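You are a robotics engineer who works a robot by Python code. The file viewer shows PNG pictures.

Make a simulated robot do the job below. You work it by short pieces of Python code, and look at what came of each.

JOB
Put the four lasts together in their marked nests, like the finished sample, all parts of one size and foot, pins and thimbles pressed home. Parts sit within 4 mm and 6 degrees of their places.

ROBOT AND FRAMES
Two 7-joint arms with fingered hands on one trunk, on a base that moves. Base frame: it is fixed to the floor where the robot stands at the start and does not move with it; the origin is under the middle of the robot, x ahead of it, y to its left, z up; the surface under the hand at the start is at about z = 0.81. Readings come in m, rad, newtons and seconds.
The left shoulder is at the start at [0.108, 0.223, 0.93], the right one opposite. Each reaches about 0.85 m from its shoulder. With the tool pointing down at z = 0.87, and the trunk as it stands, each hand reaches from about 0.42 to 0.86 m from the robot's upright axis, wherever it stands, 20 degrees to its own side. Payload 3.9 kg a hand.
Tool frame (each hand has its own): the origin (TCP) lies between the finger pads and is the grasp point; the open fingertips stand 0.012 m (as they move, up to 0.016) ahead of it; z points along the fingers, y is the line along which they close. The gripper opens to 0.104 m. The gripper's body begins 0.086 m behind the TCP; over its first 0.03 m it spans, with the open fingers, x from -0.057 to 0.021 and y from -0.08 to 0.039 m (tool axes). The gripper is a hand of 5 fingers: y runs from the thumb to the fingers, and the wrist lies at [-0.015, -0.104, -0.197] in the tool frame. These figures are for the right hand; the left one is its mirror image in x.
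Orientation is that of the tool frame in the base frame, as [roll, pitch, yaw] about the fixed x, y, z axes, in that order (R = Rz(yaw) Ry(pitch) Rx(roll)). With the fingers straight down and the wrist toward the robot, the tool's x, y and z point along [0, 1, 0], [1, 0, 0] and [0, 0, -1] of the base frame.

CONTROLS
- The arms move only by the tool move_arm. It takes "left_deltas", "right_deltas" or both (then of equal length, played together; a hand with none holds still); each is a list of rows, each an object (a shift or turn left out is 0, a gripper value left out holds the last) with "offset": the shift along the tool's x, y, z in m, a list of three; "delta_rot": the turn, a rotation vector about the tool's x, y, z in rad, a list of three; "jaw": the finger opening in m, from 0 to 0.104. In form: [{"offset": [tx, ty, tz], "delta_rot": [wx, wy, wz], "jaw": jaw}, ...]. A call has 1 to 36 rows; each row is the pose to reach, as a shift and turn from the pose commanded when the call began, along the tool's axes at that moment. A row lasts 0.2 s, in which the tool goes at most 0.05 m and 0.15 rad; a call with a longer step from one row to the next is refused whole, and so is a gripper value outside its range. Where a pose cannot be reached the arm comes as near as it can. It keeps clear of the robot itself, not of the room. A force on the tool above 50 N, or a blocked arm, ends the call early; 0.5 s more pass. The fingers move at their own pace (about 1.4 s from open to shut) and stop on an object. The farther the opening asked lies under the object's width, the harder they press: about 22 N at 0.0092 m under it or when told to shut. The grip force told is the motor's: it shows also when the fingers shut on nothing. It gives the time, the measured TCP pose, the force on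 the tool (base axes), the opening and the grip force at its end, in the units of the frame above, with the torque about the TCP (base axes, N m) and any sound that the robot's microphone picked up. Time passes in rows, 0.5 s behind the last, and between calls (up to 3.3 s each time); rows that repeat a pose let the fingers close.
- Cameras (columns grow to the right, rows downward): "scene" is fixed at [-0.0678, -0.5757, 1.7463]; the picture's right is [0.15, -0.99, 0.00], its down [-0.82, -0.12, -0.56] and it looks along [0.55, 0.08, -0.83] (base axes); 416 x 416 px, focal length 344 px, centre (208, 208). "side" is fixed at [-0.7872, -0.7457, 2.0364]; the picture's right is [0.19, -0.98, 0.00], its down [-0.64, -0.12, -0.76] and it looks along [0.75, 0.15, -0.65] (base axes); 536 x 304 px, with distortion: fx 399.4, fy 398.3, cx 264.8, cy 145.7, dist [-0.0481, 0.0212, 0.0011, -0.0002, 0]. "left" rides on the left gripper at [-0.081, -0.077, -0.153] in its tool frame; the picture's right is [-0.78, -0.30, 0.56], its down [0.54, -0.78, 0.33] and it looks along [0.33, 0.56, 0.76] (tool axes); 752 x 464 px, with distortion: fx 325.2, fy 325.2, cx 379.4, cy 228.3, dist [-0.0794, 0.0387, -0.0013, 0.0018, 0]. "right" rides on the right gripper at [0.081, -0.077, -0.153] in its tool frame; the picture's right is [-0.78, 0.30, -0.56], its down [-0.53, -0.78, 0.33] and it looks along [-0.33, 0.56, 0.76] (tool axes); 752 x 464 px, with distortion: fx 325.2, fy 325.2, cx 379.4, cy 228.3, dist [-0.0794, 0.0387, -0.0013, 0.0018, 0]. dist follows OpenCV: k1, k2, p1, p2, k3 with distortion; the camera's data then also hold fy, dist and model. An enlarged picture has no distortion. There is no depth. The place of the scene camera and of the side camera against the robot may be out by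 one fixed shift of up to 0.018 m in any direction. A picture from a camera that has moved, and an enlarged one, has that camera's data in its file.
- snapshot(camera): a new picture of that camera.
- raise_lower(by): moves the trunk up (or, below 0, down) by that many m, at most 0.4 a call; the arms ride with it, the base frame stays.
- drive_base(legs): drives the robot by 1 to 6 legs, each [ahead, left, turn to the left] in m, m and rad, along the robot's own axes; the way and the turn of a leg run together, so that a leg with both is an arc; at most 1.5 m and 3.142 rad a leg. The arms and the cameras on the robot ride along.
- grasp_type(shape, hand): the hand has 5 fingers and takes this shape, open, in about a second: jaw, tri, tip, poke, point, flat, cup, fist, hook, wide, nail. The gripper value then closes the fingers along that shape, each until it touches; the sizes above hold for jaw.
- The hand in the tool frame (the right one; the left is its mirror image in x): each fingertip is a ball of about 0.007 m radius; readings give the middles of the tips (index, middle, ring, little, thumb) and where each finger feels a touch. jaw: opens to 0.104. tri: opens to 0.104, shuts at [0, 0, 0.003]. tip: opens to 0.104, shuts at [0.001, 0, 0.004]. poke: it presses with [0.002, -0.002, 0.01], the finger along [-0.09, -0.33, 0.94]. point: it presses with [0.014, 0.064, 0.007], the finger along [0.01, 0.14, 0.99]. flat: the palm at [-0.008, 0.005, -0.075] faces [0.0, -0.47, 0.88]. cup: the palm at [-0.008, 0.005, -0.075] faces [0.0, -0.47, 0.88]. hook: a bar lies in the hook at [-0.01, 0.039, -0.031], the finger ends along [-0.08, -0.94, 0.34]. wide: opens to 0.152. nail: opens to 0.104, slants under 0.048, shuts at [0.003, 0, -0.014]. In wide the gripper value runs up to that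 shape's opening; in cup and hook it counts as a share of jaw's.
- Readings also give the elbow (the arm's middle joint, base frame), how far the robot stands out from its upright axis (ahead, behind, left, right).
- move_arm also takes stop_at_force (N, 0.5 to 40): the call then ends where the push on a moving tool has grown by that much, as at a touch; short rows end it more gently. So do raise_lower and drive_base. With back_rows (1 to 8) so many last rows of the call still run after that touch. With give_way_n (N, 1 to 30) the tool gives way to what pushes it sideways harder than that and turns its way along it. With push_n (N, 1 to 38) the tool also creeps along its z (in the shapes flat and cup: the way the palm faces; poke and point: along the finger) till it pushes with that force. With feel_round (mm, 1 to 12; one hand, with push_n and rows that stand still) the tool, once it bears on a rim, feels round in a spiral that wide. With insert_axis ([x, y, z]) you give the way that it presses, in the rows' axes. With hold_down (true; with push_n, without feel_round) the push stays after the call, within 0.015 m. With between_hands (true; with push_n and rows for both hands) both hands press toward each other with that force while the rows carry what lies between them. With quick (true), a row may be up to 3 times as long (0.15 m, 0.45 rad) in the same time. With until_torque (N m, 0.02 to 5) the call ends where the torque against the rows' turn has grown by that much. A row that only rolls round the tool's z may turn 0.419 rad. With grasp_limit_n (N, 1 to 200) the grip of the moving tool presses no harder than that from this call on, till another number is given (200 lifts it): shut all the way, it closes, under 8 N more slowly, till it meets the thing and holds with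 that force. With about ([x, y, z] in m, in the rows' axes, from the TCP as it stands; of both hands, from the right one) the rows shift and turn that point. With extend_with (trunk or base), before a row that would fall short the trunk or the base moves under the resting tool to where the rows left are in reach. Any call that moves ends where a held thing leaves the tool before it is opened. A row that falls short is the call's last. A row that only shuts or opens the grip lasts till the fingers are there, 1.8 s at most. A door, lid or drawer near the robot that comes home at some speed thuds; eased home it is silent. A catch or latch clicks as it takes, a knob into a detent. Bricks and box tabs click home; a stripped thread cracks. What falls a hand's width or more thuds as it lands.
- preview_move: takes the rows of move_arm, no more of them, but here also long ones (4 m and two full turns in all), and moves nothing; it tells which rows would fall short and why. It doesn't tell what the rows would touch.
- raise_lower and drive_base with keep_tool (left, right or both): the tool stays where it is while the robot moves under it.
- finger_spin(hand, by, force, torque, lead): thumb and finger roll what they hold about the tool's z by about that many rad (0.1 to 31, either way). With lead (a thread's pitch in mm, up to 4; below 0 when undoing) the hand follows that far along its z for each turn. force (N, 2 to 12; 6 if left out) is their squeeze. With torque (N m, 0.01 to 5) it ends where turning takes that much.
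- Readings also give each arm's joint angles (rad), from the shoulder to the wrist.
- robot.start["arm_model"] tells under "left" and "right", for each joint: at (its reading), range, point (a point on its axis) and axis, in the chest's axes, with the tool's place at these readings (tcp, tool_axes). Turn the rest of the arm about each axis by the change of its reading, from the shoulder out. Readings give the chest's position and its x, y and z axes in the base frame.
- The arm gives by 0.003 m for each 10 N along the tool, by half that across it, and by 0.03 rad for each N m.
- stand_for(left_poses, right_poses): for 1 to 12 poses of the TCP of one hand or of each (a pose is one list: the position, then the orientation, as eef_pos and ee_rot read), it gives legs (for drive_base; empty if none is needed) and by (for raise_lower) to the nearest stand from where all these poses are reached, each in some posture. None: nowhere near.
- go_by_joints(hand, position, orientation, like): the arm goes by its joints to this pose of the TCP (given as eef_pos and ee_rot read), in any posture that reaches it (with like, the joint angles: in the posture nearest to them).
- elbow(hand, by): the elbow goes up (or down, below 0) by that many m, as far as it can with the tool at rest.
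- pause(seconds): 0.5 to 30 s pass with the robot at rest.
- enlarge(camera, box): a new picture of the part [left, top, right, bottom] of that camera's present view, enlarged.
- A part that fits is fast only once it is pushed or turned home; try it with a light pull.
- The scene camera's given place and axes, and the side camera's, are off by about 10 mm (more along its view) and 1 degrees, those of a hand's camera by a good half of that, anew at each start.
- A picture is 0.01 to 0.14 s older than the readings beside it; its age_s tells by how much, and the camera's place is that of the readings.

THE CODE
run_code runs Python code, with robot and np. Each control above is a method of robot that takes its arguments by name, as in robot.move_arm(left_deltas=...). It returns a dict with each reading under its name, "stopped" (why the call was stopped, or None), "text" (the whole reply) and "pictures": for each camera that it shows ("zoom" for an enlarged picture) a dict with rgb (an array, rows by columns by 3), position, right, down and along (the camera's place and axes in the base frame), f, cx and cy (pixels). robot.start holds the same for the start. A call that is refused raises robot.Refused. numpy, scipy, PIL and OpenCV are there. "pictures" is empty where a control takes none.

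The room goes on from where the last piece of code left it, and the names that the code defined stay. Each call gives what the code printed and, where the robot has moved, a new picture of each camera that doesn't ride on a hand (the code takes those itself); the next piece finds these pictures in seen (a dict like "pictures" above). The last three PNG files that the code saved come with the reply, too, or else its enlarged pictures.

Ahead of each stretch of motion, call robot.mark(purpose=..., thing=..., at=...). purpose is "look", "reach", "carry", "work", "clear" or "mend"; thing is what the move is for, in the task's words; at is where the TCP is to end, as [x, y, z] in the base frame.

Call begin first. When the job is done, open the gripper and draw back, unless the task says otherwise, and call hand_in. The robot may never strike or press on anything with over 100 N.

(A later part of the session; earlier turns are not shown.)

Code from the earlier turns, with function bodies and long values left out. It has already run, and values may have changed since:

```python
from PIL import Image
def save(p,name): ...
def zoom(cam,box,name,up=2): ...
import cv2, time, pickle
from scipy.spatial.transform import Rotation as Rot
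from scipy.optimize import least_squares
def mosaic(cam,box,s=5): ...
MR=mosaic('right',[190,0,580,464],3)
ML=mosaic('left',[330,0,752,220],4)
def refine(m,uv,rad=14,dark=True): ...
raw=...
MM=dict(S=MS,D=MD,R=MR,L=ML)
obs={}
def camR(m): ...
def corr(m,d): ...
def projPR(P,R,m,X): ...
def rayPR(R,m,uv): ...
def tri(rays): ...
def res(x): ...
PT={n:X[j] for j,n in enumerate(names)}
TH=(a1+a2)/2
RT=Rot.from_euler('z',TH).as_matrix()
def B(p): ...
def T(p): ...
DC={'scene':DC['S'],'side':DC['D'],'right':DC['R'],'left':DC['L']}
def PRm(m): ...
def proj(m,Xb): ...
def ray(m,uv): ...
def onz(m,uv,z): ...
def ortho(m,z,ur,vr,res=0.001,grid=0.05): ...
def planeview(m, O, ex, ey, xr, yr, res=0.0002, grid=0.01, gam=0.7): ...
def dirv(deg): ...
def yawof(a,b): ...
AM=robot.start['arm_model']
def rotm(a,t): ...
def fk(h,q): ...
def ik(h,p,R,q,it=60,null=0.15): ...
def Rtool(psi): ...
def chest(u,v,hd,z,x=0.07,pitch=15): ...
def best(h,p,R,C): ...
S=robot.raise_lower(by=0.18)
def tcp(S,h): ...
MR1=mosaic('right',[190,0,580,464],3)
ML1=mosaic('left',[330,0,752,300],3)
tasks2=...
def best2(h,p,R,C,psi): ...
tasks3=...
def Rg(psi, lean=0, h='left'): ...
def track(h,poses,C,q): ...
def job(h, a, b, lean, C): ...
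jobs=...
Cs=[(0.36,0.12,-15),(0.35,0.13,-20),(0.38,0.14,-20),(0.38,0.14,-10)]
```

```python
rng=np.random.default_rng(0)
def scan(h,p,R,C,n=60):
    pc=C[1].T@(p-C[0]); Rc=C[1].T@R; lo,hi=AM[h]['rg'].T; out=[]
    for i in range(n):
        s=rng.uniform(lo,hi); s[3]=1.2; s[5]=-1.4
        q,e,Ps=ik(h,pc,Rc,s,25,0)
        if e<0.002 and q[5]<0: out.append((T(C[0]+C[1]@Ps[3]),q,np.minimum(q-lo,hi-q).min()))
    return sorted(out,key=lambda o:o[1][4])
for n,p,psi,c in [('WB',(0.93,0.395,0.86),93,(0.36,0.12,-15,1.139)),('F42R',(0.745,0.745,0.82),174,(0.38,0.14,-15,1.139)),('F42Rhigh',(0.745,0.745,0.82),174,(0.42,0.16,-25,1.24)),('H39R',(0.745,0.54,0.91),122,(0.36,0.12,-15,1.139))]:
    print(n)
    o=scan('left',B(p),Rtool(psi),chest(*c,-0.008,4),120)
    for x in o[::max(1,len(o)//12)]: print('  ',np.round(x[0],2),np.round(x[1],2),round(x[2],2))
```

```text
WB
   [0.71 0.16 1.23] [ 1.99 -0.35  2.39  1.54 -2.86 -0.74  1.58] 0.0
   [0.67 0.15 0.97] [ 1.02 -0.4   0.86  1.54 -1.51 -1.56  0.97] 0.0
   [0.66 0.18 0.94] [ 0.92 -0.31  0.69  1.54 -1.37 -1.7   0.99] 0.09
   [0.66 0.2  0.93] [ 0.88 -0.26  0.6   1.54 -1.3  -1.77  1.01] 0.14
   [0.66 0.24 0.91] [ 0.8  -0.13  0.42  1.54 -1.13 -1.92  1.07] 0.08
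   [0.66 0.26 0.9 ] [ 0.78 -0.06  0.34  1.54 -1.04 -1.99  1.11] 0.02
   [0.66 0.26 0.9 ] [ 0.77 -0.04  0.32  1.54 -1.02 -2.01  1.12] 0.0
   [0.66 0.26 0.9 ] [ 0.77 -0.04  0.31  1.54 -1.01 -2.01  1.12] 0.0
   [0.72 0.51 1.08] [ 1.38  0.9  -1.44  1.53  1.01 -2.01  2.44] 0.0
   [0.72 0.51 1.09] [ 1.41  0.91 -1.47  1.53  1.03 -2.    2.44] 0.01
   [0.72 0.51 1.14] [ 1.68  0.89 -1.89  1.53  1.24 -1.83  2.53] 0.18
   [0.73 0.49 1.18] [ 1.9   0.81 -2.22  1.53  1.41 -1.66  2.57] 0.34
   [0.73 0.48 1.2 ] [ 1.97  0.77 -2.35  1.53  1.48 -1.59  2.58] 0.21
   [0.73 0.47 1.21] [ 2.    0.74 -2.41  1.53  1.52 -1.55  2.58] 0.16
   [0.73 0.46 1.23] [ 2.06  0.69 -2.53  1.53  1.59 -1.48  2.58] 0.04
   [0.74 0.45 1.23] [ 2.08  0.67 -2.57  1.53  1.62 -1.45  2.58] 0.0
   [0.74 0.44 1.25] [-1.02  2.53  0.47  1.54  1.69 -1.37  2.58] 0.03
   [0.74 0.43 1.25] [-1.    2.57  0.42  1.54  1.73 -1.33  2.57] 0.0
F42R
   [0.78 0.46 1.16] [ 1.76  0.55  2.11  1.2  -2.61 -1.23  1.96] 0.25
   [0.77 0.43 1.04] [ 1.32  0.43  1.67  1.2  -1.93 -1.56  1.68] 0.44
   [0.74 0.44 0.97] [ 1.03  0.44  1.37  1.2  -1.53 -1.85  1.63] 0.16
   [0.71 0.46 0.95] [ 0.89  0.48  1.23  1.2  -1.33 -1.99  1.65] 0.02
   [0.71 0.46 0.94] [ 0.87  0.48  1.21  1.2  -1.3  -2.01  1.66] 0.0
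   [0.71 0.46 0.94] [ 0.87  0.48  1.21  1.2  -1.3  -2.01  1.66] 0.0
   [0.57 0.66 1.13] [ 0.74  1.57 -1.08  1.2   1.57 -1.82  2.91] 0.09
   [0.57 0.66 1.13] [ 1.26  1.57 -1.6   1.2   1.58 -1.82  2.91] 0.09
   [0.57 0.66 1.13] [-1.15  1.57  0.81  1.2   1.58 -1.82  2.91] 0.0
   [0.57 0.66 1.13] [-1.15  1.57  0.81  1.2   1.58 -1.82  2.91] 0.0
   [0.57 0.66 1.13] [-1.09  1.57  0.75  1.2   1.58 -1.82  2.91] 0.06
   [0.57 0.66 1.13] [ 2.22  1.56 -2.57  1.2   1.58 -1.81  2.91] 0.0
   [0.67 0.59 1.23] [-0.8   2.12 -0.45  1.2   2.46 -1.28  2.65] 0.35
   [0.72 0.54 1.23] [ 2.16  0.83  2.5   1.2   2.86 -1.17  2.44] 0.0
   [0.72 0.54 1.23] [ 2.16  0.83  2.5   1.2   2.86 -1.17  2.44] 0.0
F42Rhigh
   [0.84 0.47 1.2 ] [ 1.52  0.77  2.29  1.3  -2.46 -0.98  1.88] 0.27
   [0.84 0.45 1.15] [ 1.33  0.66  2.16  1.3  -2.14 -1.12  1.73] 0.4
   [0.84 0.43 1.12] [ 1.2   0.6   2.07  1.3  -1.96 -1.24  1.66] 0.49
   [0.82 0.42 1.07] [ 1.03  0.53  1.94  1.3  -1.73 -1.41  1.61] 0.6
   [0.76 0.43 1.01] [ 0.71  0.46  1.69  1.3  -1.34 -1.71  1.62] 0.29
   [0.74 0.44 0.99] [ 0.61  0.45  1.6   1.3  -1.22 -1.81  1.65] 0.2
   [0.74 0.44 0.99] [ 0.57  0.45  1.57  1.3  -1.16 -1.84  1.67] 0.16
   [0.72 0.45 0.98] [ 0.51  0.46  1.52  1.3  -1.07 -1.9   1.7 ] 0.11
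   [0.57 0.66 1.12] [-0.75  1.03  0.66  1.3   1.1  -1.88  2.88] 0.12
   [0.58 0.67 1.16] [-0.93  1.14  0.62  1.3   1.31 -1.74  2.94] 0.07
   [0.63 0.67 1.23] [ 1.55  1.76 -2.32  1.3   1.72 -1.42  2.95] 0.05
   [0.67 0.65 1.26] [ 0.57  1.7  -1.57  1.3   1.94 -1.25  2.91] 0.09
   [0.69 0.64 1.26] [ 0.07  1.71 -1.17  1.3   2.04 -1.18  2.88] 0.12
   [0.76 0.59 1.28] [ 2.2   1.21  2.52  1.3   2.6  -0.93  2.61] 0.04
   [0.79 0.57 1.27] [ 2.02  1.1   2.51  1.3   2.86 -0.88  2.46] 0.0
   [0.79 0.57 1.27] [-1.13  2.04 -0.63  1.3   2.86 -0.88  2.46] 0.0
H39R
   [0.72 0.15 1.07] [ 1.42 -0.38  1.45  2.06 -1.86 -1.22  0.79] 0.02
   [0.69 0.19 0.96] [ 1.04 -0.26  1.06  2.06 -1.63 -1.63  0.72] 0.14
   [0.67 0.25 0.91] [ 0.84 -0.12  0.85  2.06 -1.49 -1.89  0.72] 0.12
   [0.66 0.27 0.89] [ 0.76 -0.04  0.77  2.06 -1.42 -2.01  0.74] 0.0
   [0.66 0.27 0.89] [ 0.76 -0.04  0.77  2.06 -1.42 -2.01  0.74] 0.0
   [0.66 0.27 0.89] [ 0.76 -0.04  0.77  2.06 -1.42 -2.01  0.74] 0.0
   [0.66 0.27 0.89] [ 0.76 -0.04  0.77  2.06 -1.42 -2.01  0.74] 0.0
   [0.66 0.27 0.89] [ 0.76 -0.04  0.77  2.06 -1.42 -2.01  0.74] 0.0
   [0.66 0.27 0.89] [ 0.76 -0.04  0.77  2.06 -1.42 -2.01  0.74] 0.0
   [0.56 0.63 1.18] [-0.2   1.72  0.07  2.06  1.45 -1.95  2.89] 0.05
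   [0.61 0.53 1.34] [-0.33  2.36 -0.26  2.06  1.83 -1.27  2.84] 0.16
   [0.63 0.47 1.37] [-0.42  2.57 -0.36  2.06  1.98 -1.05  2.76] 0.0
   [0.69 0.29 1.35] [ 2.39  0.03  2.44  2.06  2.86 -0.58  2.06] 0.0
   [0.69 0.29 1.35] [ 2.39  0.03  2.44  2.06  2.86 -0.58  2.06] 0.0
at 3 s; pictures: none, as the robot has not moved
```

```python
S1=S
def leg_to(S,u,v,hd):
    x,y,th=S['robot x, y, heading']; tg=B([u,v,0])[:2]; dth=TH+np.radians(hd)-th
    d=Rot.from_euler('z',-th).as_matrix()[:2,:2]@(tg-np.array([x,y]))
    if abs(dth)>1e-4:
        V=np.array([[np.sin(dth),-(1-np.cos(dth))],[1-np.cos(dth),np.sin(dth)]])/dth; d=np.linalg.solve(V,d)
    return [float(d[0]),float(d[1]),float(dth)]
def brief(S):
    x,y,th=S['robot x, y, heading']
    print('t',S['clock'],'stopped',S['stopped'],'base',np.round(T([x,y,0])[:2],3),round(np.degrees(th-TH),1),'chest z',S['chest position'][2])
    for h in ['left','right']:
        p,R=tcp(S,h); Rt=RT.T@R
        print(' ',h,T(p),'psi %.1f'%np.degrees(np.arctan2(Rt[1,1],Rt[0,1])),'z',np.round(Rt[:,2],3),'w',S[h+'_grip_width'],'gf',S[h+'_gripper_force'],'F',np.round(T(S[h+'_wrist_force']),1),'M',np.round(T(S[h+'_wrist_torque']),2),'q',np.round(S[h+'_joint angles'],2),'el',np.round(T(S[h+'_elbow']),2))
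    known=('clock','left_eef','left_ee_','left_wrist','left_grip','left_shape','left_joint','left_elbow','right_eef','right_ee_','right_wrist','right_grip','right_shape','right_joint','right_elbow','trunk','robot x','stands','chest','left_fingertips','right_fingertips')
    for l in S['text'].split('\n'):
        if not l.startswith(known): print('  >',l)
lg=leg_to(S,0.36,0.13,-18); print(lg)
robot.mark(purpose='reach',thing='the table with the last parts',at=B([0.83,-0.06,1.26]).tolist())
S=robot.drive_base(legs=[lg]); brief(S)
```

```text
[0.4077843663437767, 0.020455273395494765, -1.2350613279510794]
t 6.6 stopped None base [0.349 0.132] -17.0 chest z 1.1399
  left [ 0.8194 -0.0487  1.2642] psi -17.0 z [-0.001  0.001 -1.   ] w 0.1036 gf 0.0 F [ 0.2  0.4 -0.2] M [-0.03  0.01 -0.03] q [ 2.   -0.02 -0.93  1.18  1.01 -2.01  0.97] el [0.73 0.23 1.26]
  right [ 0.5946 -0.4205  1.236 ] psi -17.0 z [ 0.002  0.001 -1.   ] w 0.1039 gf 0.0 F [ 0.2  0.2 -1. ] M [-0.04 -0.01 -0.01] q [ 0.2   2.02  0.41  1.61  1.95 -1.41  0.21] el [ 0.23 -0.37  1.29]
  > cut short: leg 1
at 7 s; pictures: scene, side
```

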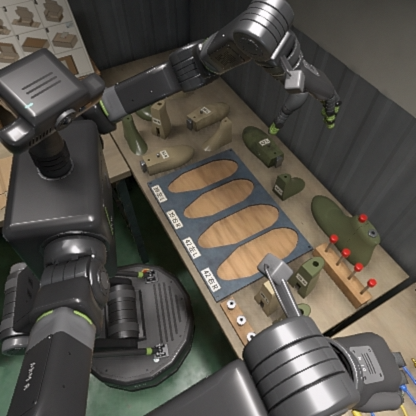

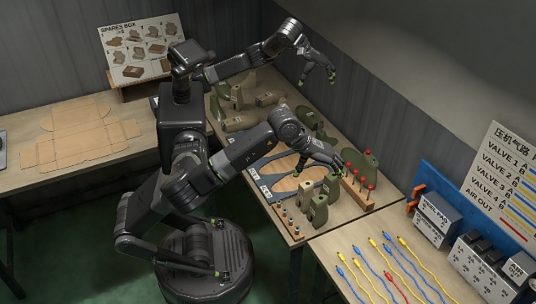

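```python
print(S['text'])
S2=S
z=zoom('side',[100,120,330,304],'o1.png',2)
im=np.array(Image.open('o1.png')); Image.fromarray((255*(im/255.0)**0.6).astype(np.uint8)).save('o1.png')
MR2=mosaic('right',[100,0,752,464],2.5); ML2=mosaic('left',[300,0,752,464],2.5)
Image.fromarray(np.hstack([cv2.resize(MR2['rgb'],None,fx=.5,fy=.5,interpolation=cv2.INTER_AREA),cv2.resize(ML2['rgb'],None,fx=.5,fy=.5,interpolation=cv2.INTER_AREA)])).save('o2.png')
```

```text
clock: 6.6
left_eef_pos: [0.4598, -0.68, 1.2642]
left_ee_rot: [-3.14, -0.001, 0.358]
left_wrist_force: [0.4, 0.1, -0.2]
left_wrist_torque: [-0.01, 0.03, -0.03]
left_grip_width: 0.1036
left_gripper_force: 0.0
left_shape: jaw
left_fingertips: [[-0.0063, 0.0582, 0.0034], [0.0113, 0.0587, 0.005], [0.0272, 0.0602, -0.0003], [0.0426, 0.0568, -0.0193], [0.0003, -0.0594, 0.0019]]
left_joint angles: [2.002, -0.016, -0.932, 1.175, 1.012, -2.007, 0.97]
left_elbow: [0.6231, -0.4363, 1.2608]
right_eef_pos: [0.0279, -0.7277, 1.236]
right_ee_rot: [3.14, -0.002, 0.358]
right_wrist_force: [0.3, 0.0, -1.0]
right_wrist_torque: [-0.03, 0.03, -0.01]
right_grip_width: 0.1039
right_gripper_force: 0.0
right_shape: jaw
right_fingertips: [[0.0059, 0.058, 0.0028], [-0.0107, 0.0589, 0.0038], [-0.0281, 0.0584, 0.0003], [-0.0431, 0.0574, -0.0193], [-0.0009, -0.0588, 0.0019]]
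right_joint angles: [0.197, 2.016, 0.414, 1.611, 1.953, -1.414, 0.209]
right_elbow: [-0.1549, -0.4051, 1.2881]
trunk travel left (down, up): [-0.254, 0.137]
robot x, y, heading: [0.317, -0.197, -1.213]
stands out: [0.579, 0.391, 0.285, 0.588]
chest position: [0.3127, -0.1905, 1.1399]
chest axes: [[0.3486, -0.9347, -0.0697], [0.937, 0.3493, 0.0023], [0.0222, -0.0661, 0.9976]]
cut short: leg 1
at 7 s; pictures: o1.png, o2.png
```

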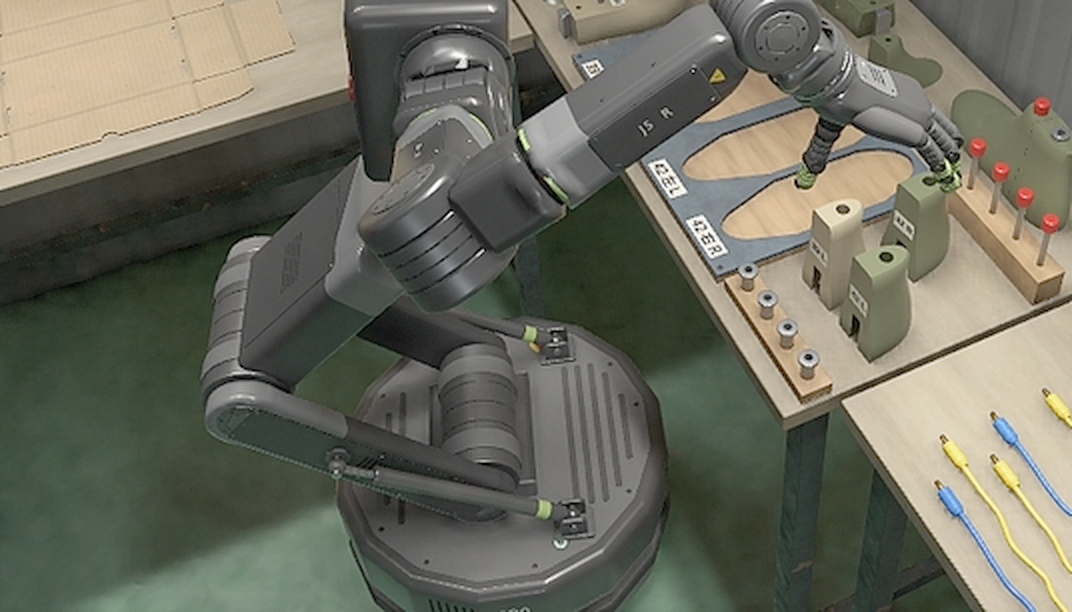

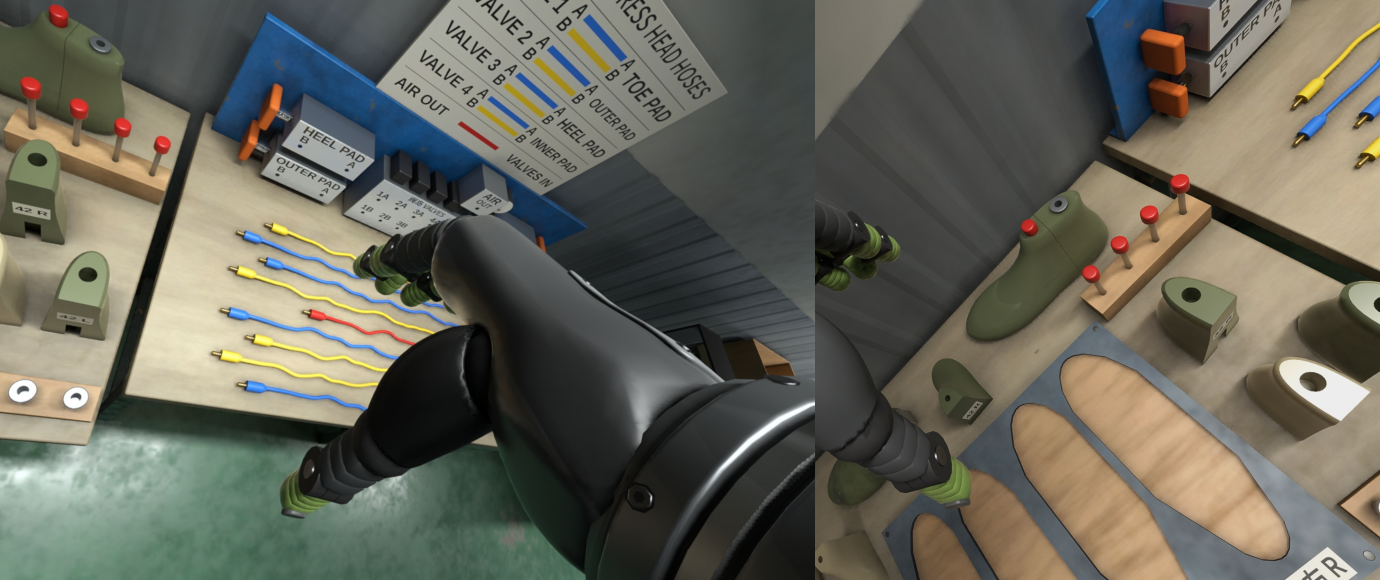

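```python
MS2=mosaic('scene',[110,60,400,350],6); MD3=mosaic('side',[200,60,400,255],6)
for m,SS in [(MR,robot.start),(ML,robot.start),(MR1,S1),(ML1,S1),(MR2,S2),(ML2,S2)]:
    m['tcp']=tcp(SS,m['cam']); p,R=m['tcp']; print(m['cam'],R.T@(m['position']-p),Rot.from_matrix(R.T@camR(m)).as_rotvec())
RAD={n:(0.0082 if n[0]=='H' else 0.0044 if n[0] in 'FW' else 0.0042 if n[0]=='s' else 0.0045) for n in raw}
PT['sc4']=B([0.5985,-0.1325,0.8111]); RAD['sc4']=0.004
def autofind(m,Xb,r,search=0.006):
    P,R=PRm(m); q=(Xb-P)@R
    if q[2]<0.05: return None
    uv=proj(m,Xb); H,W=m['rgb'].shape[:2]
    ring=proj(m,Xb+r*np.array([[np.cos(a),np.sin(a),0] for a in np.linspace(0,2*np.pi,24,endpoint=False)]))
    ext=np.abs(ring-uv).max(); sp=int(search*m['f']/q[2]); n=int(ext*1.6)+2
    if not(n+sp<uv[0]<W-n-sp-1 and n+sp<uv[1]<H-n-sp-1): return None
    tp=np.full((2*n+1,2*n+1),255,np.uint8); cv2.fillPoly(tp,[np.round((ring-uv+n)*16).astype(np.int32)],0,cv2.LINE_AA,4)
    u,v=int(uv[0]),int(uv[1]); g=cv2.cvtColor(m['rgb'][v-n-sp:v+n+sp+1,u-n-sp:u+n+sp+1],cv2.COLOR_RGB2GRAY)
    c=cv2.matchTemplate(g,tp,cv2.TM_CCOEFF_NORMED); _,mx,_,(x,y)=cv2.minMaxLoc(c)
    if mx<0.62: return None
    c0=(u-sp+x,v-sp+y); p,sz=refine(m,c0,ext*1.5)
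    if sz is None or np.hypot(*(p-0.5-c0))>0.3*ext+1: return None
    return p,mx
VIEWS=[]
for c in 'SDRL': VIEWS.append((MM[c],{n:o[c] for n,o in obs.items() if c in o and n in raw}))
for m in [MR1,ML1,MR2,ML2,MS2,MD3]:
    o={}
    for n in RAD:
        f=autofind(m,PT[n],RAD[n],0.008)
        if f is not None: o[n]=f[0]
    VIEWS.append((m,o)); print(m['cam'],list(o))
def ba(mode='cam',sp=0.0008,sr=0.002,verbose=True):
    cnt={}
    for m,o in VIEWS:
        for n in o: cnt.setdefault(n,set()).add(m['cam'] if m['cam'] in('scene','side') else id(m))
    nm=[n for n in cnt if len(cnt[n])>1]; cs=['scene','side','right','left']; hv=[i for i,(m,o) in enumerate(VIEWS) if m['cam'] in('left','right')]
    def pose(i,x):
        m=VIEWS[i][0]; d=x[6*cs.index(m['cam']):][:6]
        if i not in hv: return corr(m,d)
        e=x[24+6*hv.index(i):][:6]
        if mode=='cam': P,R=np.array(m['position']),camR(m)
        else: p,Rt=m['tcp']; P=p+Rt@MNT[m['cam']][0]; R=Rt@MNT[m['cam']][1]
        return P+R@d[:3]+e[:3],Rot.from_rotvec(e[3:]).as_matrix()@R@Rot.from_rotvec(d[3:]).as_matrix()
    n0=24+6*len(hv)
    def res(x,det=False):
        X=x[n0:].reshape(-1,3); r=[]; dd=[]
        for i,c in enumerate(cs): r+=[x[6*i:6*i+3]/(0.012 if i<2 else 0.004),x[6*i+3:6*i+6]/(0.012 if i<2 else 0.007)]
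        E=x[24:n0].reshape(-1,6); r+=[(E[:,:3]/sp).ravel(),(E[:,3:]/sr).ravel()]
        for i,(m,o) in enumerate(VIEWS):
            ns=[n for n in o if n in nm]
            if not ns: continue
            e=projPR(*pose(i,x),m,X[[nm.index(n) for n in ns]])-np.array([o[n] for n in ns]); r.append(e.ravel()/0.3)
            dd+=[(i,n,np.round(a,1)) for n,a in zip(ns,e) if np.abs(a).max()>1]
        I=nm.index
        for a,b in [('sc1','sc2'),('sc2','sc3'),('sc3','sc4'),('T1','T4'),('H42R','H42L'),('H39R','H39L'),('F39R','F39L'),('F42R','F42L'),('WA','WB'),('W42L','W42R')]:
            if a in nm and b in nm: r.append([(X[I(a),2]-X[I(b),2])/0.0002])
        return dd if det else np.concatenate(r)
    s=least_squares(res,np.r_[np.concatenate([DC[c] for c in cs]),np.zeros(6*len(hv)),np.concatenate([PT[n] for n in nm])],loss='soft_l1',f_scale=2,x_scale=0.001)
    if verbose: print(mode,s.cost,res(s.x,True)); print(s.x[:24].reshape(4,6)*1000); print(s.x[24:n0].reshape(-1,6)*1000)
    return s.x,nm,n0,[pose(i,s.x) for i in range(len(VIEWS))]
MNT={}
for h in ['left','right']:
    ms=[m for m,o in VIEWS if m['cam']==h]
    MNT[h]=(np.mean([m['tcp'][1].T@(m['position']-m['tcp'][0]) for m in ms],0),Rot.from_matrix([m['tcp'][1].T@camR(m) for m in ms]).mean().as_matrix())
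xa,nm,n0,pa=ba('cam'); xb,nm,n0,pb=ba('tcp')
for j,n in enumerate(nm): print(n,T(xa[n0+3*j:][:3]),T(xb[n0+3*j:][:3]))
```

```text
right [ 0.0811 -0.0771 -0.1511] [-0.673   0.6702  2.5093]
left [-0.0783 -0.0759 -0.1515] [-0.676  -0.6702 -2.5087]
right [ 0.0809 -0.0759 -0.1501] [-0.675   0.6708  2.5081]
left [-0.0813 -0.0762 -0.1509] [-0.6754 -0.67   -2.5049]
right [ 0.0816 -0.0749 -0.1511] [-0.6742  0.6733  2.5047]
left [-0.0811 -0.0767 -0.1529] [-0.6702 -0.6709 -2.5074]
right ['F39R', 'F39L', 'W42L', 'WA', 'WB', 'W42R', 'H39R', 'sc1', 'sc2', 'TS']
left ['F42R', 'F39R', 'F39L', 'W42L', 'WA', 'H39R', 'sc2']
right ['H42R', 'H42L', 'T3', 'T4', 'TS']
left ['W42R', 'H39L', 'H42R', 'sc2', 'sc3', 'TS']
scene ['F39R', 'F39L', 'F42L', 'W42L', 'WB', 'W42R', 'H42R', 'sc1', 'sc2', 'sc3', 'T1', 'T2', 'TS']
side ['F39R', 'F39L', 'F42L', 'W42L', 'WA', 'WB', 'W42R', 'H39R', 'H39L', 'H42L', 'sc1', 'T1', 'T2', 'T3', 'T4', 'TS', 'sc4']
cam 36.70729903760454 [(7, 'sc3', array([0.3, 1.6]))]
[[-6.7628 16.9266  7.8695  5.1964  9.3791  1.8928]
 [-5.6158  6.8657 -8.2399 -7.2878 -3.0411 -1.4776]
 [ 1.7348 -2.2853 -8.6545  0.5301  6.2205 -0.1484]
 [ 2.7959  4.6896  2.2555  0.7637 -0.8206 -2.595 ]]
[[ 0.8756 -0.0555 -0.3381  0.2277 -1.9004  0.1692]
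 [-0.7557 -0.8011  0.075  -1.3317 -0.9687 -1.5636]
 [-0.0074  0.4344  0.0008  0.2439 -0.3734  0.4589]
 [-0.2129  0.2135  0.1215  0.8805  0.1533  0.4355]
 [-0.594   0.7133  0.613   1.5007  1.5051 -0.7617]
 [ 0.8874 -0.5852 -0.3876  0.7182 -0.0814  1.2247]]
tcp 34.994092766841746 [(7, 'sc3', array([0.3, 1.6]))]
[[-6.3165 16.7058  8.0462  5.5558  9.3877  1.94  ]
 [-5.1777  7.0788 -8.6259 -7.0001 -3.0039 -1.4453]
 [ 1.7383 -2.7629 -7.9772  0.7405  6.3364  0.233 ]
 [ 2.6485  3.8334  2.7506  0.2757 -1.6468 -2.164 ]]
[[ 0.0366 -0.0248 -0.0539  0.5851 -0.7633 -1.2578]
 [-0.1678  0.4048 -0.079   0.3209 -1.1044  1.1148]
 [ 0.1395  0.0172 -0.4145 -0.3903 -0.0942 -0.3946]
 [-0.1221 -0.5062 -0.4056  1.6252  0.1434 -1.0367]
 [ 0.0104  0.2199  0.7782  0.3177  0.6942  1.5611]
 [ 0.1896 -0.156   0.294   0.0928  2.277   0.101 ]]
F42R [0.7401 0.7994 0.8412] [0.7413 0.8013 0.8405]
F39R [0.6268 0.3933 0.841 ] [0.6277 0.3943 0.8405]
F39L [0.8671 0.5102 0.841 ] [0.8683 0.5114 0.8405]
F42L [1.0276 0.2086 0.8412] [1.029  0.2096 0.8405]
W42L [0.6308 0.5755 0.8841] [0.6317 0.5767 0.8836]
WA [0.9132 0.7092 0.8843] [0.9145 0.7108 0.8837]
WB [0.9338 0.3937 0.8843] [0.9351 0.3948 0.8837]
W42R [0.9676 0.079  0.8841] [0.9688 0.0796 0.8836]
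H39R [0.7446 0.5386 0.9305] [0.7457 0.54   0.9299]
H39L [ 0.7166 -0.2106  0.9306] [ 0.7175 -0.2101  0.9299]
H42R [ 0.8324 -0.2163  0.9303] [ 0.8334 -0.2159  0.9298]
H42L [ 0.7223 -0.2955  0.9304] [ 0.7232 -0.2951  0.9298]
sc2 [0.9138 0.319  0.8121] [0.915  0.32   0.8116]
sc3 [ 0.9144 -0.1348  0.8121] [ 0.9155 -0.1343  0.8115]
T1 [ 0.6124 -0.1773  0.8444] [ 0.6133 -0.1768  0.8436]
T2 [ 0.6124 -0.2254  0.8442] [ 0.6133 -0.2249  0.8435]
T3 [ 0.6126 -0.2735  0.8441] [ 0.6134 -0.273   0.8433]
T4 [ 0.6128 -0.3219  0.8444] [ 0.6136 -0.3215  0.8437]
TS [ 1.0227 -0.2208  0.9351] [ 1.0239 -0.2204  0.9346]
sc1 [0.5957 0.3188 0.8121] [0.5966 0.3198 0.8115]
at 7 s; pictures: 158_zoom.png, 159_zoom.png, 160_zoom.png
```

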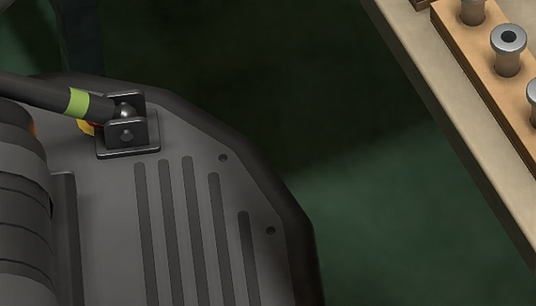

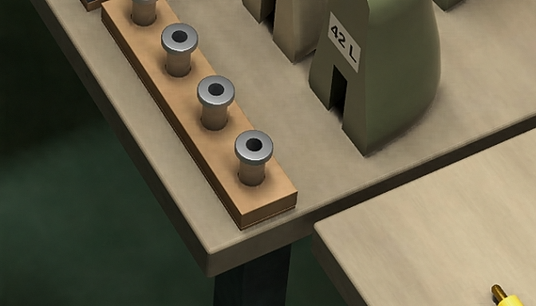

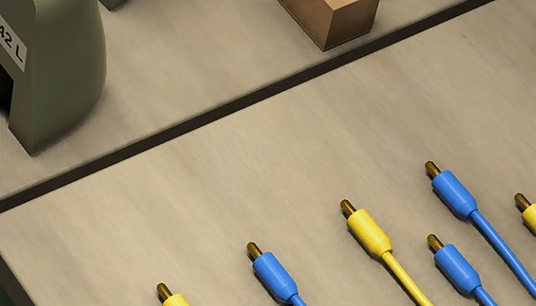

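```python
def adopt(x,nm,n0,poses):
    for i,c in enumerate(['scene','side','right','left']): DC[c]=x[6*i:6*i+6].copy()
    for j,n in enumerate(nm): PT[n]=x[n0+3*j:][:3].copy()
    for (m,o),pr in zip(VIEWS,poses): m['PR']=pr
adopt(xb,nm,n0,pb)
def PRm(m):
    if m['cam'] in('scene','side'): return corr(m,DC[m['cam']])
    if 'PR' in m: return m['PR']
    p,Rt=m['tcp']; d=DC[m['cam']]; P=p+Rt@MNT[m['cam']][0]; R=Rt@MNT[m['cam']][1]
    return P+R@d[:3],R@Rot.from_rotvec(d[3:]).as_matrix()
# ---- edge models: samples (p, t, w inward, n face normal, polarity: +1 inside brighter)
def seg(a,b,w,n,pol,k=8,tag=''):
    a,b=np.array(a,float),np.array(b,float); t=(b-a)/np.linalg.norm(b-a)
    return [(a+(b-a)*s,t,np.array(w,float),np.array(n,float),pol,tag) for s in np.linspace(0.1,0.9,k)]
def circ(c,r,pol,k=20,tag=''):
    return [(np.array(c)+r*np.array([np.cos(a),np.sin(a),0]),np.array([-np.sin(a),np.cos(a),0]),-np.array([np.cos(a),np.sin(a),0]),np.array([0,0,1.]),pol,tag) for a in np.linspace(0,2*np.pi,k,endpoint=False)]
def rect(c,e1,e2,n,pol,tag=''):
    c,e1,e2=map(np.array,(c,e1,e2)); u1=e1/np.linalg.norm(e1); u2=e2/np.linalg.norm(e2)
    return seg(c+e1-e2,c+e1+e2,-u1,n,pol,8,tag+'a')+seg(c-e1-e2,c-e1+e2,u1,n,pol,8,tag+'b')+seg(c+e2-e1,c+e2+e1,-u2,n,pol,8,tag+'c')+seg(c-e2-e1,c-e2+e1,u2,n,pol,8,tag+'d')
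HF=0.0455; HH=HF+0.0893; HW=HH-HF
G={39:dict(hx=0.0152,lx=0.0740,tx=-0.0293,tw=0.0162,ly=0.0004),42:dict(hx=0.0162,lx=0.0785,tx=-0.0312,tw=0.0174,ly=0.0004)}
def model(name):
    k=name[0]; g=G[int(name[1:3])]; sd=1 if name[3]=='R' else -1
    if k=='F':
        M=circ([g['hx'],0,HF],0.0044,-1,20,'hole')+rect([g['lx'],sd*g['ly'],HF+0.0002],[0.0101,0,0],[0,0.0181,0],[0,0,1],1,'lab')
        M+=seg([0,0.008,HF],[0,0.025,HF],[1,0,0],[0,0,1],0,6,'rear')+seg([0,-0.008,HF],[0,-0.025,HF],[1,0,0],[0,0,1],0,6,'rear')
    if k=='H':
        M=circ([g['tx'],0,HH],0.00815,-1,24,'hole')+seg([0,-g['tw'],HH],[0,g['tw'],HH],[-1,0,0],[0,0,1],0,12,'top')
        M+=rect([0.0002,-sd*0.0003,0.0775],[0,0.0171,0],[0,0,0.0121],[1,0,0],1,'lab')
        M+=seg([0,0.0078,0.012],[0,0.0078,0.047],[0,-1,0],[1,0,0],-1,8,'s1')+seg([0,-0.0078,0.012],[0,-0.0078,0.047],[0,1,0],[1,0,0],-1,8,'s2')+seg([0,-0.0078,0.0478],[0,0.0078,0.0478],[0,0,-1],[1,0,0],-1,5,'s3')
    if k=='W':   # origin at its own bottom
        M=circ([g['hx'],0,HW],0.0045,-1,20,'hole')+seg([0,-g['tw'],HW],[0,g['tw'],HW],[1,0,0],[0,0,1],0,12,'top')
        M+=rect([-0.0002,0,0.032],[0,0.0171,0],[0,0,0.0121],[-1,0,0],1,'lab')
    return M
def arr(M): return [np.array([s[i] for s in M]) for i in range(6)]
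def edges(m,A,p,R,rad,thr=2.0,skip=()):
    P,Rc=PRm(m); Xw=A[0]@R.T+p; dist=np.linalg.norm(Xw-P,axis=1)
    vis=(((P-Xw)*(A[3]@R.T)).sum(1)/dist>0.12)&((Xw-P)@Rc[:,2]>0.03)
    for t in skip: vis&=~np.char.startswith(A[5],t)
    uv=proj(m,Xw); t=proj(m,Xw+1e-4*A[1]@R.T)-uv; t/=np.linalg.norm(t,axis=1)[:,None]; nn=np.c_[-t[:,1],t[:,0]]
    w=proj(m,Xw+1e-4*A[2]@R.T)-uv; nn*=np.sign((nn*w).sum(1))[:,None]
    if 'g' not in m: m['g']=cv2.GaussianBlur(m['rgb'].astype(np.float32),(0,0),0.8)
    H,W=m['g'].shape[:2]; rp=max(2.5,rad*m['f']/dist.mean())
    vis&=(uv[:,0]>rp+3)&(uv[:,0]<W-rp-3)&(uv[:,1]>rp+3)&(uv[:,1]<H-rp-3)
    ss=np.arange(-rp-0.5,rp+0.6,0.5); out=[]
    for i in np.nonzero(vis)[0]:
        g=uv[i]-0.5+ss[None,:,None]*nn[i]+np.array([-1.5,0,1.5])[:,None,None]*t[i]
        pr=cv2.remap(m['g'],g[...,0].astype(np.float32),g[...,1].astype(np.float32),cv2.INTER_CUBIC).mean(0)
        d3=pr[2:]-pr[:-2]; d=d3.mean(1)*A[4][i] if A[4][i] else np.sqrt((d3**2).mean(1))
        k=int(np.argmax(d*(1-0.3*(ss[1:-1]/rp)**2)))
        if d[k]<thr or k==0 or k==len(d)-1: continue
        lo=max(0,k-3);hi=min(len(d),k+4); ww=np.clip(d[lo:hi]-0.5*d[k],0,None); s0=(ww*ss[1:-1][lo:hi]).sum()/ww.sum()
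        out.append((i,uv[i]+s0*nn[i],nn[i]))
    return out
def fit(M,ms,p,R,dof='planar',rads=(0.003,0.002,0.001,0.0007),skip={},prior=None,det=False):
    A=arr(M); c=A[0].mean(0)
    free={'planar':[0,1,5],'planarz':[0,1,2,5],'full':[0,1,2,3,4,5],'xyz':[0,1,2]}[dof]; p00,R00=p.copy(),R.copy()
    for rad in rads:
        E=[edges(m,A,p,R,rad,skip=skip.get(j,())) for j,m in enumerate(ms)]
        def ap(x):
            d=np.zeros(6); d[free]=x; Q=Rot.from_rotvec(d[3:]).as_matrix(); cw=p+R@c
            return cw+d[:3]-Q@R@c,Q@R
        def rs(x,split=False):
            pp,RR=ap(x); r=[]
            for m,e in zip(ms,E):
                if not e: r.append(np.zeros(0)); continue
                I=[a[0] for a in e]; r.append(((proj(m,A[0][I]@RR.T+pp)-np.array([a[1] for a in e]))*np.array([a[2] for a in e])).sum(1))
            if split: return r
            sp_,sr_=prior or (0.01,0.1)
            return np.r_[np.concatenate(r),0.3*((pp+RR@c)-(p00+R00@c))/sp_,0.3*Rot.from_matrix(RR@R00.T).as_rotvec()/sr_]
        s=least_squares(rs,np.zeros(len(free)),loss='cauchy',f_scale=max(0.5,rad*400),x_scale=0.001); r=rs(s.x,True); p,R=ap(s.x)
    info=[(int((np.abs(a)<1).sum()),len(a)) for a in r]
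    if det:
        for m,e,a in zip(ms,E,r):
            tg=np.array([A[5][x[0]] for x in e]); k=np.linalg.norm(p-PRm(m)[0])/m['f']*1000
            if len(e): print('    ',m['cam'],{str(t):round(float(np.median(a[tg==t])*k),2) for t in sorted(set(tg))})
    return p,R,info
def Rz(deg): return RT@Rot.from_euler('z',deg,degrees=True).as_matrix()
def desc(p,R):
    e=Rot.from_matrix(RT.T@R).as_euler('ZYX',degrees=True); return '%s yaw %.2f pitch %.2f roll %.2f'%(T(p),*e)
ZT=PT['F39R'][2]-HF
OBJ={}
init={'F39R':-2.2,'F39L':13.6,'F42R':-92.5,'F42L':91,'H39R':-149.5,'H39L':-176,'H42R':-172,'H42L':-178,'W42L':-90,'W42R':5,'WA':154,'WB':183}
allv=[m for m,o in VIEWS]
for n,ph in init.items():
    mn=n if len(n)==4 else 'W39R'; g=G[int(mn[1:3])]; R=Rz(ph)
    p=PT[n]-R@np.array([g['tx'] if n[0]=='H' else g['hx'],0,0]); p[2]=ZT
    ms=[m for m,o in VIEWS if n in o]
    p,R,info=fit(model(mn),ms,p,R,'planarz',(0.002,0.001,0.0007),det=n in('F39R','H39R','H42R','W42R','F42R')); OBJ[n]=(p,R); print(n,desc(p,R),info)
Image.fromarray(np.zeros((8,8,3),np.uint8)).save('o1.png')
```

```text
scene {'hole': -0.16, 'laba': -0.13, 'labb': 0.22, 'labc': 0.03, 'labd': 0.03, 'rear': -0.13}
     side {'hole': -0.27, 'laba': -0.18, 'labb': 0.07, 'labc': 0.18, 'labd': -0.02, 'rear': -0.06}
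     right {'hole': -0.14, 'laba': -0.06, 'labb': 0.16, 'labc': 0.09, 'labd': 0.07, 'rear': -0.05}
     left {'hole': -0.01, 'laba': -0.25, 'labb': 0.1, 'labc': -0.01, 'labd': 0.11, 'rear': -0.13}
     right {'hole': -0.28, 'laba': -0.07, 'labb': 0.23, 'labc': 0.06, 'labd': 0.16, 'rear': -0.01}
     left {'hole': -0.19, 'laba': -0.2, 'labb': 0.15, 'labc': 0.1, 'labd': 0.06, 'rear': -0.02}
     scene {'hole': -0.17, 'laba': -0.23, 'labb': 0.22, 'labc': 0.07, 'labd': 0.06, 'rear': -0.07}
     side {'hole': -0.17, 'laba': -0.27, 'labb': 0.25, 'labc': 0.01, 'labd': 0.08, 'rear': 0.05}
F39R [0.6123 0.3948 0.795 ] yaw -2.25 pitch 0.00 roll 0.00 [(64, 64), (64, 64), (62, 64), (62, 62), (64, 64), (64, 64), (64, 64), (64, 64)]
F39L [0.8534 0.5079 0.7949] yaw 13.62 pitch 0.00 roll 0.00 [(63, 64), (58, 60), (56, 62), (61, 64), (62, 63), (63, 64), (61, 62)]
     scene {'hole': -0.35, 'laba': 0.24, 'labb': -0.02, 'labc': 0.26, 'labd': 0.05, 'rear': 0.34}
     side {'hole': -0.4, 'laba': -0.03, 'labb': 0.08, 'labc': 0.12, 'labd': -0.02, 'rear': 0.32}
     left {'hole': -0.14, 'laba': 0.33, 'labb': -0.19, 'labc': -0.1, 'labd': 0.11, 'rear': 0.12}
     left {'hole': -0.3, 'laba': 0.33, 'labb': -0.14, 'labc': 0.17, 'labd': 0.08, 'rear': 0.21}
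F42R [0.7419 0.8169 0.7953] yaw -93.08 pitch 0.00 roll 0.00 [(63, 63), (64, 64), (64, 64), (62, 62)]
F42L [1.029  0.193  0.7957] yaw 91.37 pitch 0.00 roll 0.00 [(64, 64), (62, 63), (64, 64), (62, 64)]
     scene {'hole': -0.01, 'laba': 0.14, 'labb': -0.06, 'labc': -0.02, 'labd': 0.05, 's1': -0.29, 's2': 0.25, 's3': -0.49, 'top': -0.02}
     side {'hole': -0.05, 'laba': 0.15, 'labb': -0.02, 'labc': -0.12, 'labd': 0.16, 's1': -0.15, 's2': -0.26, 's3': -0.53, 'top': -0.18}
     right {'hole': -0.11, 'laba': 0.43, 'labb': -0.18, 'labc': 0.18, 'labd': 0.06, 's1': -0.41, 's2': 0.21, 's3': -0.84, 'top': -0.12}
     left {'hole': 0.06, 'laba': 0.27, 'labb': -0.19, 'labc': 0.11, 'labd': 0.02, 's1': -0.12, 's2': 0.34, 's3': -0.56, 'top': -0.16}
     side {'hole': -0.13, 'laba': 0.15, 'labb': -0.15, 'labc': -0.05, 'labd': 0.01, 's1': -0.16, 's2': 0.27, 's3': -0.61, 'top': 0.12}
H39R [0.7205 0.5252 0.7952] yaw -149.60 pitch 0.00 roll 0.00 [(89, 89), (81, 82), (86, 89), (89, 89), (89, 89)]
H39L [ 0.6884 -0.2118  0.7951] yaw -176.54 pitch 0.00 roll 0.00 [(89, 89), (89, 89), (36, 36), (89, 89)]
     scene {'hole': 0.07, 'laba': 0.27, 'labb': -0.13, 'labc': 0.03, 'labd': 0.12, 's1': -0.14, 's2': 0.27, 's3': -0.39, 'top': 0.02}
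     side {'hole': 0.08, 'laba': 0.05, 'labb': -0.06, 'labc': -0.02, 'labd': 0.08, 's1': 0.05, 's2': 0.28, 's3': -0.38, 'top': 0.08}
     right {'hole': 0.02, 'laba': 0.39, 'labb': 0.07, 'labc': -0.11, 'labd': 0.58, 's1': -0.69, 's2': 0.65, 's3': -1.06, 'top': 0.33}
     left {'hole': 0.14, 'top': 0.13}
     scene {'hole': 0.07, 'laba': 0.25, 'labb': -0.16, 'labc': 0.03, 'labd': 0.09, 's1': -0.15, 's2': 0.27, 's3': -0.36, 'top': 0.04}
H42R [ 0.8023 -0.22    0.7948] yaw -172.45 pitch 0.00 roll 0.00 [(88, 88), (77, 77), (82, 89), (36, 36), (88, 88)]
H42L [ 0.6916 -0.2958  0.7954] yaw -178.69 pitch 0.00 roll 0.00 [(84, 89), (89, 89), (80, 89), (89, 89)]
W42L [0.6314 0.5929 0.7943] yaw -88.92 pitch 0.00 roll 0.00 [(32, 32), (32, 32), (31, 31), (32, 32), (32, 32), (25, 31), (32, 32)]
     scene {'hole': -0.01, 'laba': 0.17, 'labb': 0.09, 'labc': 0.16, 'labd': 0.1, 'top': -0.03}
     side {'hole': -0.03, 'laba': 0.12, 'labb': -0.06, 'labc': -0.12, 'labd': 0.17, 'top': 0.01}
     right {'hole': -0.32, 'laba': 0.26, 'labb': 0.18, 'labc': 0.28, 'labd': 0.14, 'top': -0.03}
     left {'hole': -0.09, 'laba': 0.21, 'labb': -0.03, 'labc': 0.07, 'labd': 0.21, 'top': -0.02}
     scene {'hole': 0.0, 'laba': 0.15, 'labb': 0.03, 'labc': 0.07, 'labd': 0.08, 'top': 0.01}
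     side {'hole': -0.11, 'laba': 1.58, 'labb': -0.04, 'labc': 0.26, 'top': 0.05}
W42R [0.9525 0.0784 0.7943] yaw 4.85 pitch 0.00 roll 0.00 [(64, 64), (64, 64), (64, 64), (64, 64), (64, 64), (34, 42)]
WA [0.928  0.704  0.7945] yaw 153.76 pitch 0.00 roll 0.00 [(32, 32), (32, 32), (32, 32), (32, 32), (32, 32)]
WB [0.9503 0.3956 0.7944] yaw -176.99 pitch 0.00 roll 0.00 [(32, 32), (32, 32), (32, 32), (32, 32), (32, 32), (32, 32)]
at 7 s; pictures: o1.png
```

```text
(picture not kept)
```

```python
HW=0.0887
ims=[]
for n,m in [('F39R',ML1),('F39R',MR),('F42R',ML1),('F42R',MR1)]:
    p,R=OBJ[n]; ims.append(planeview(m,p+[0,0,0.012],R[:,0],R[:,1],(-0.02,0.21),(-0.06,0.06),0.00033))
ims2=[]
for n,m in [('H42R',ML2),('H39L',ML2)]:
    p,R=OBJ[n]; ims2.append(planeview(m,p+[0,0,0.02],R[:,0],R[:,1],(-0.13,0.10),(-0.06,0.06),0.00033))
w=min(i.shape[1] for i in ims+ims2)
Image.fromarray(np.vstack([np.hstack([i[:,:w] for i in x]) for x in (ims[:2],ims[2:],ims2)])).save('o1.png')
Image.fromarray(ortho(MS2,0.8110,(0.62,0.93),(-0.14,0.33),0.00035,0.02)).save('o2.png')
```

```text
at 7 s; pictures: o1.png, o2.png
```

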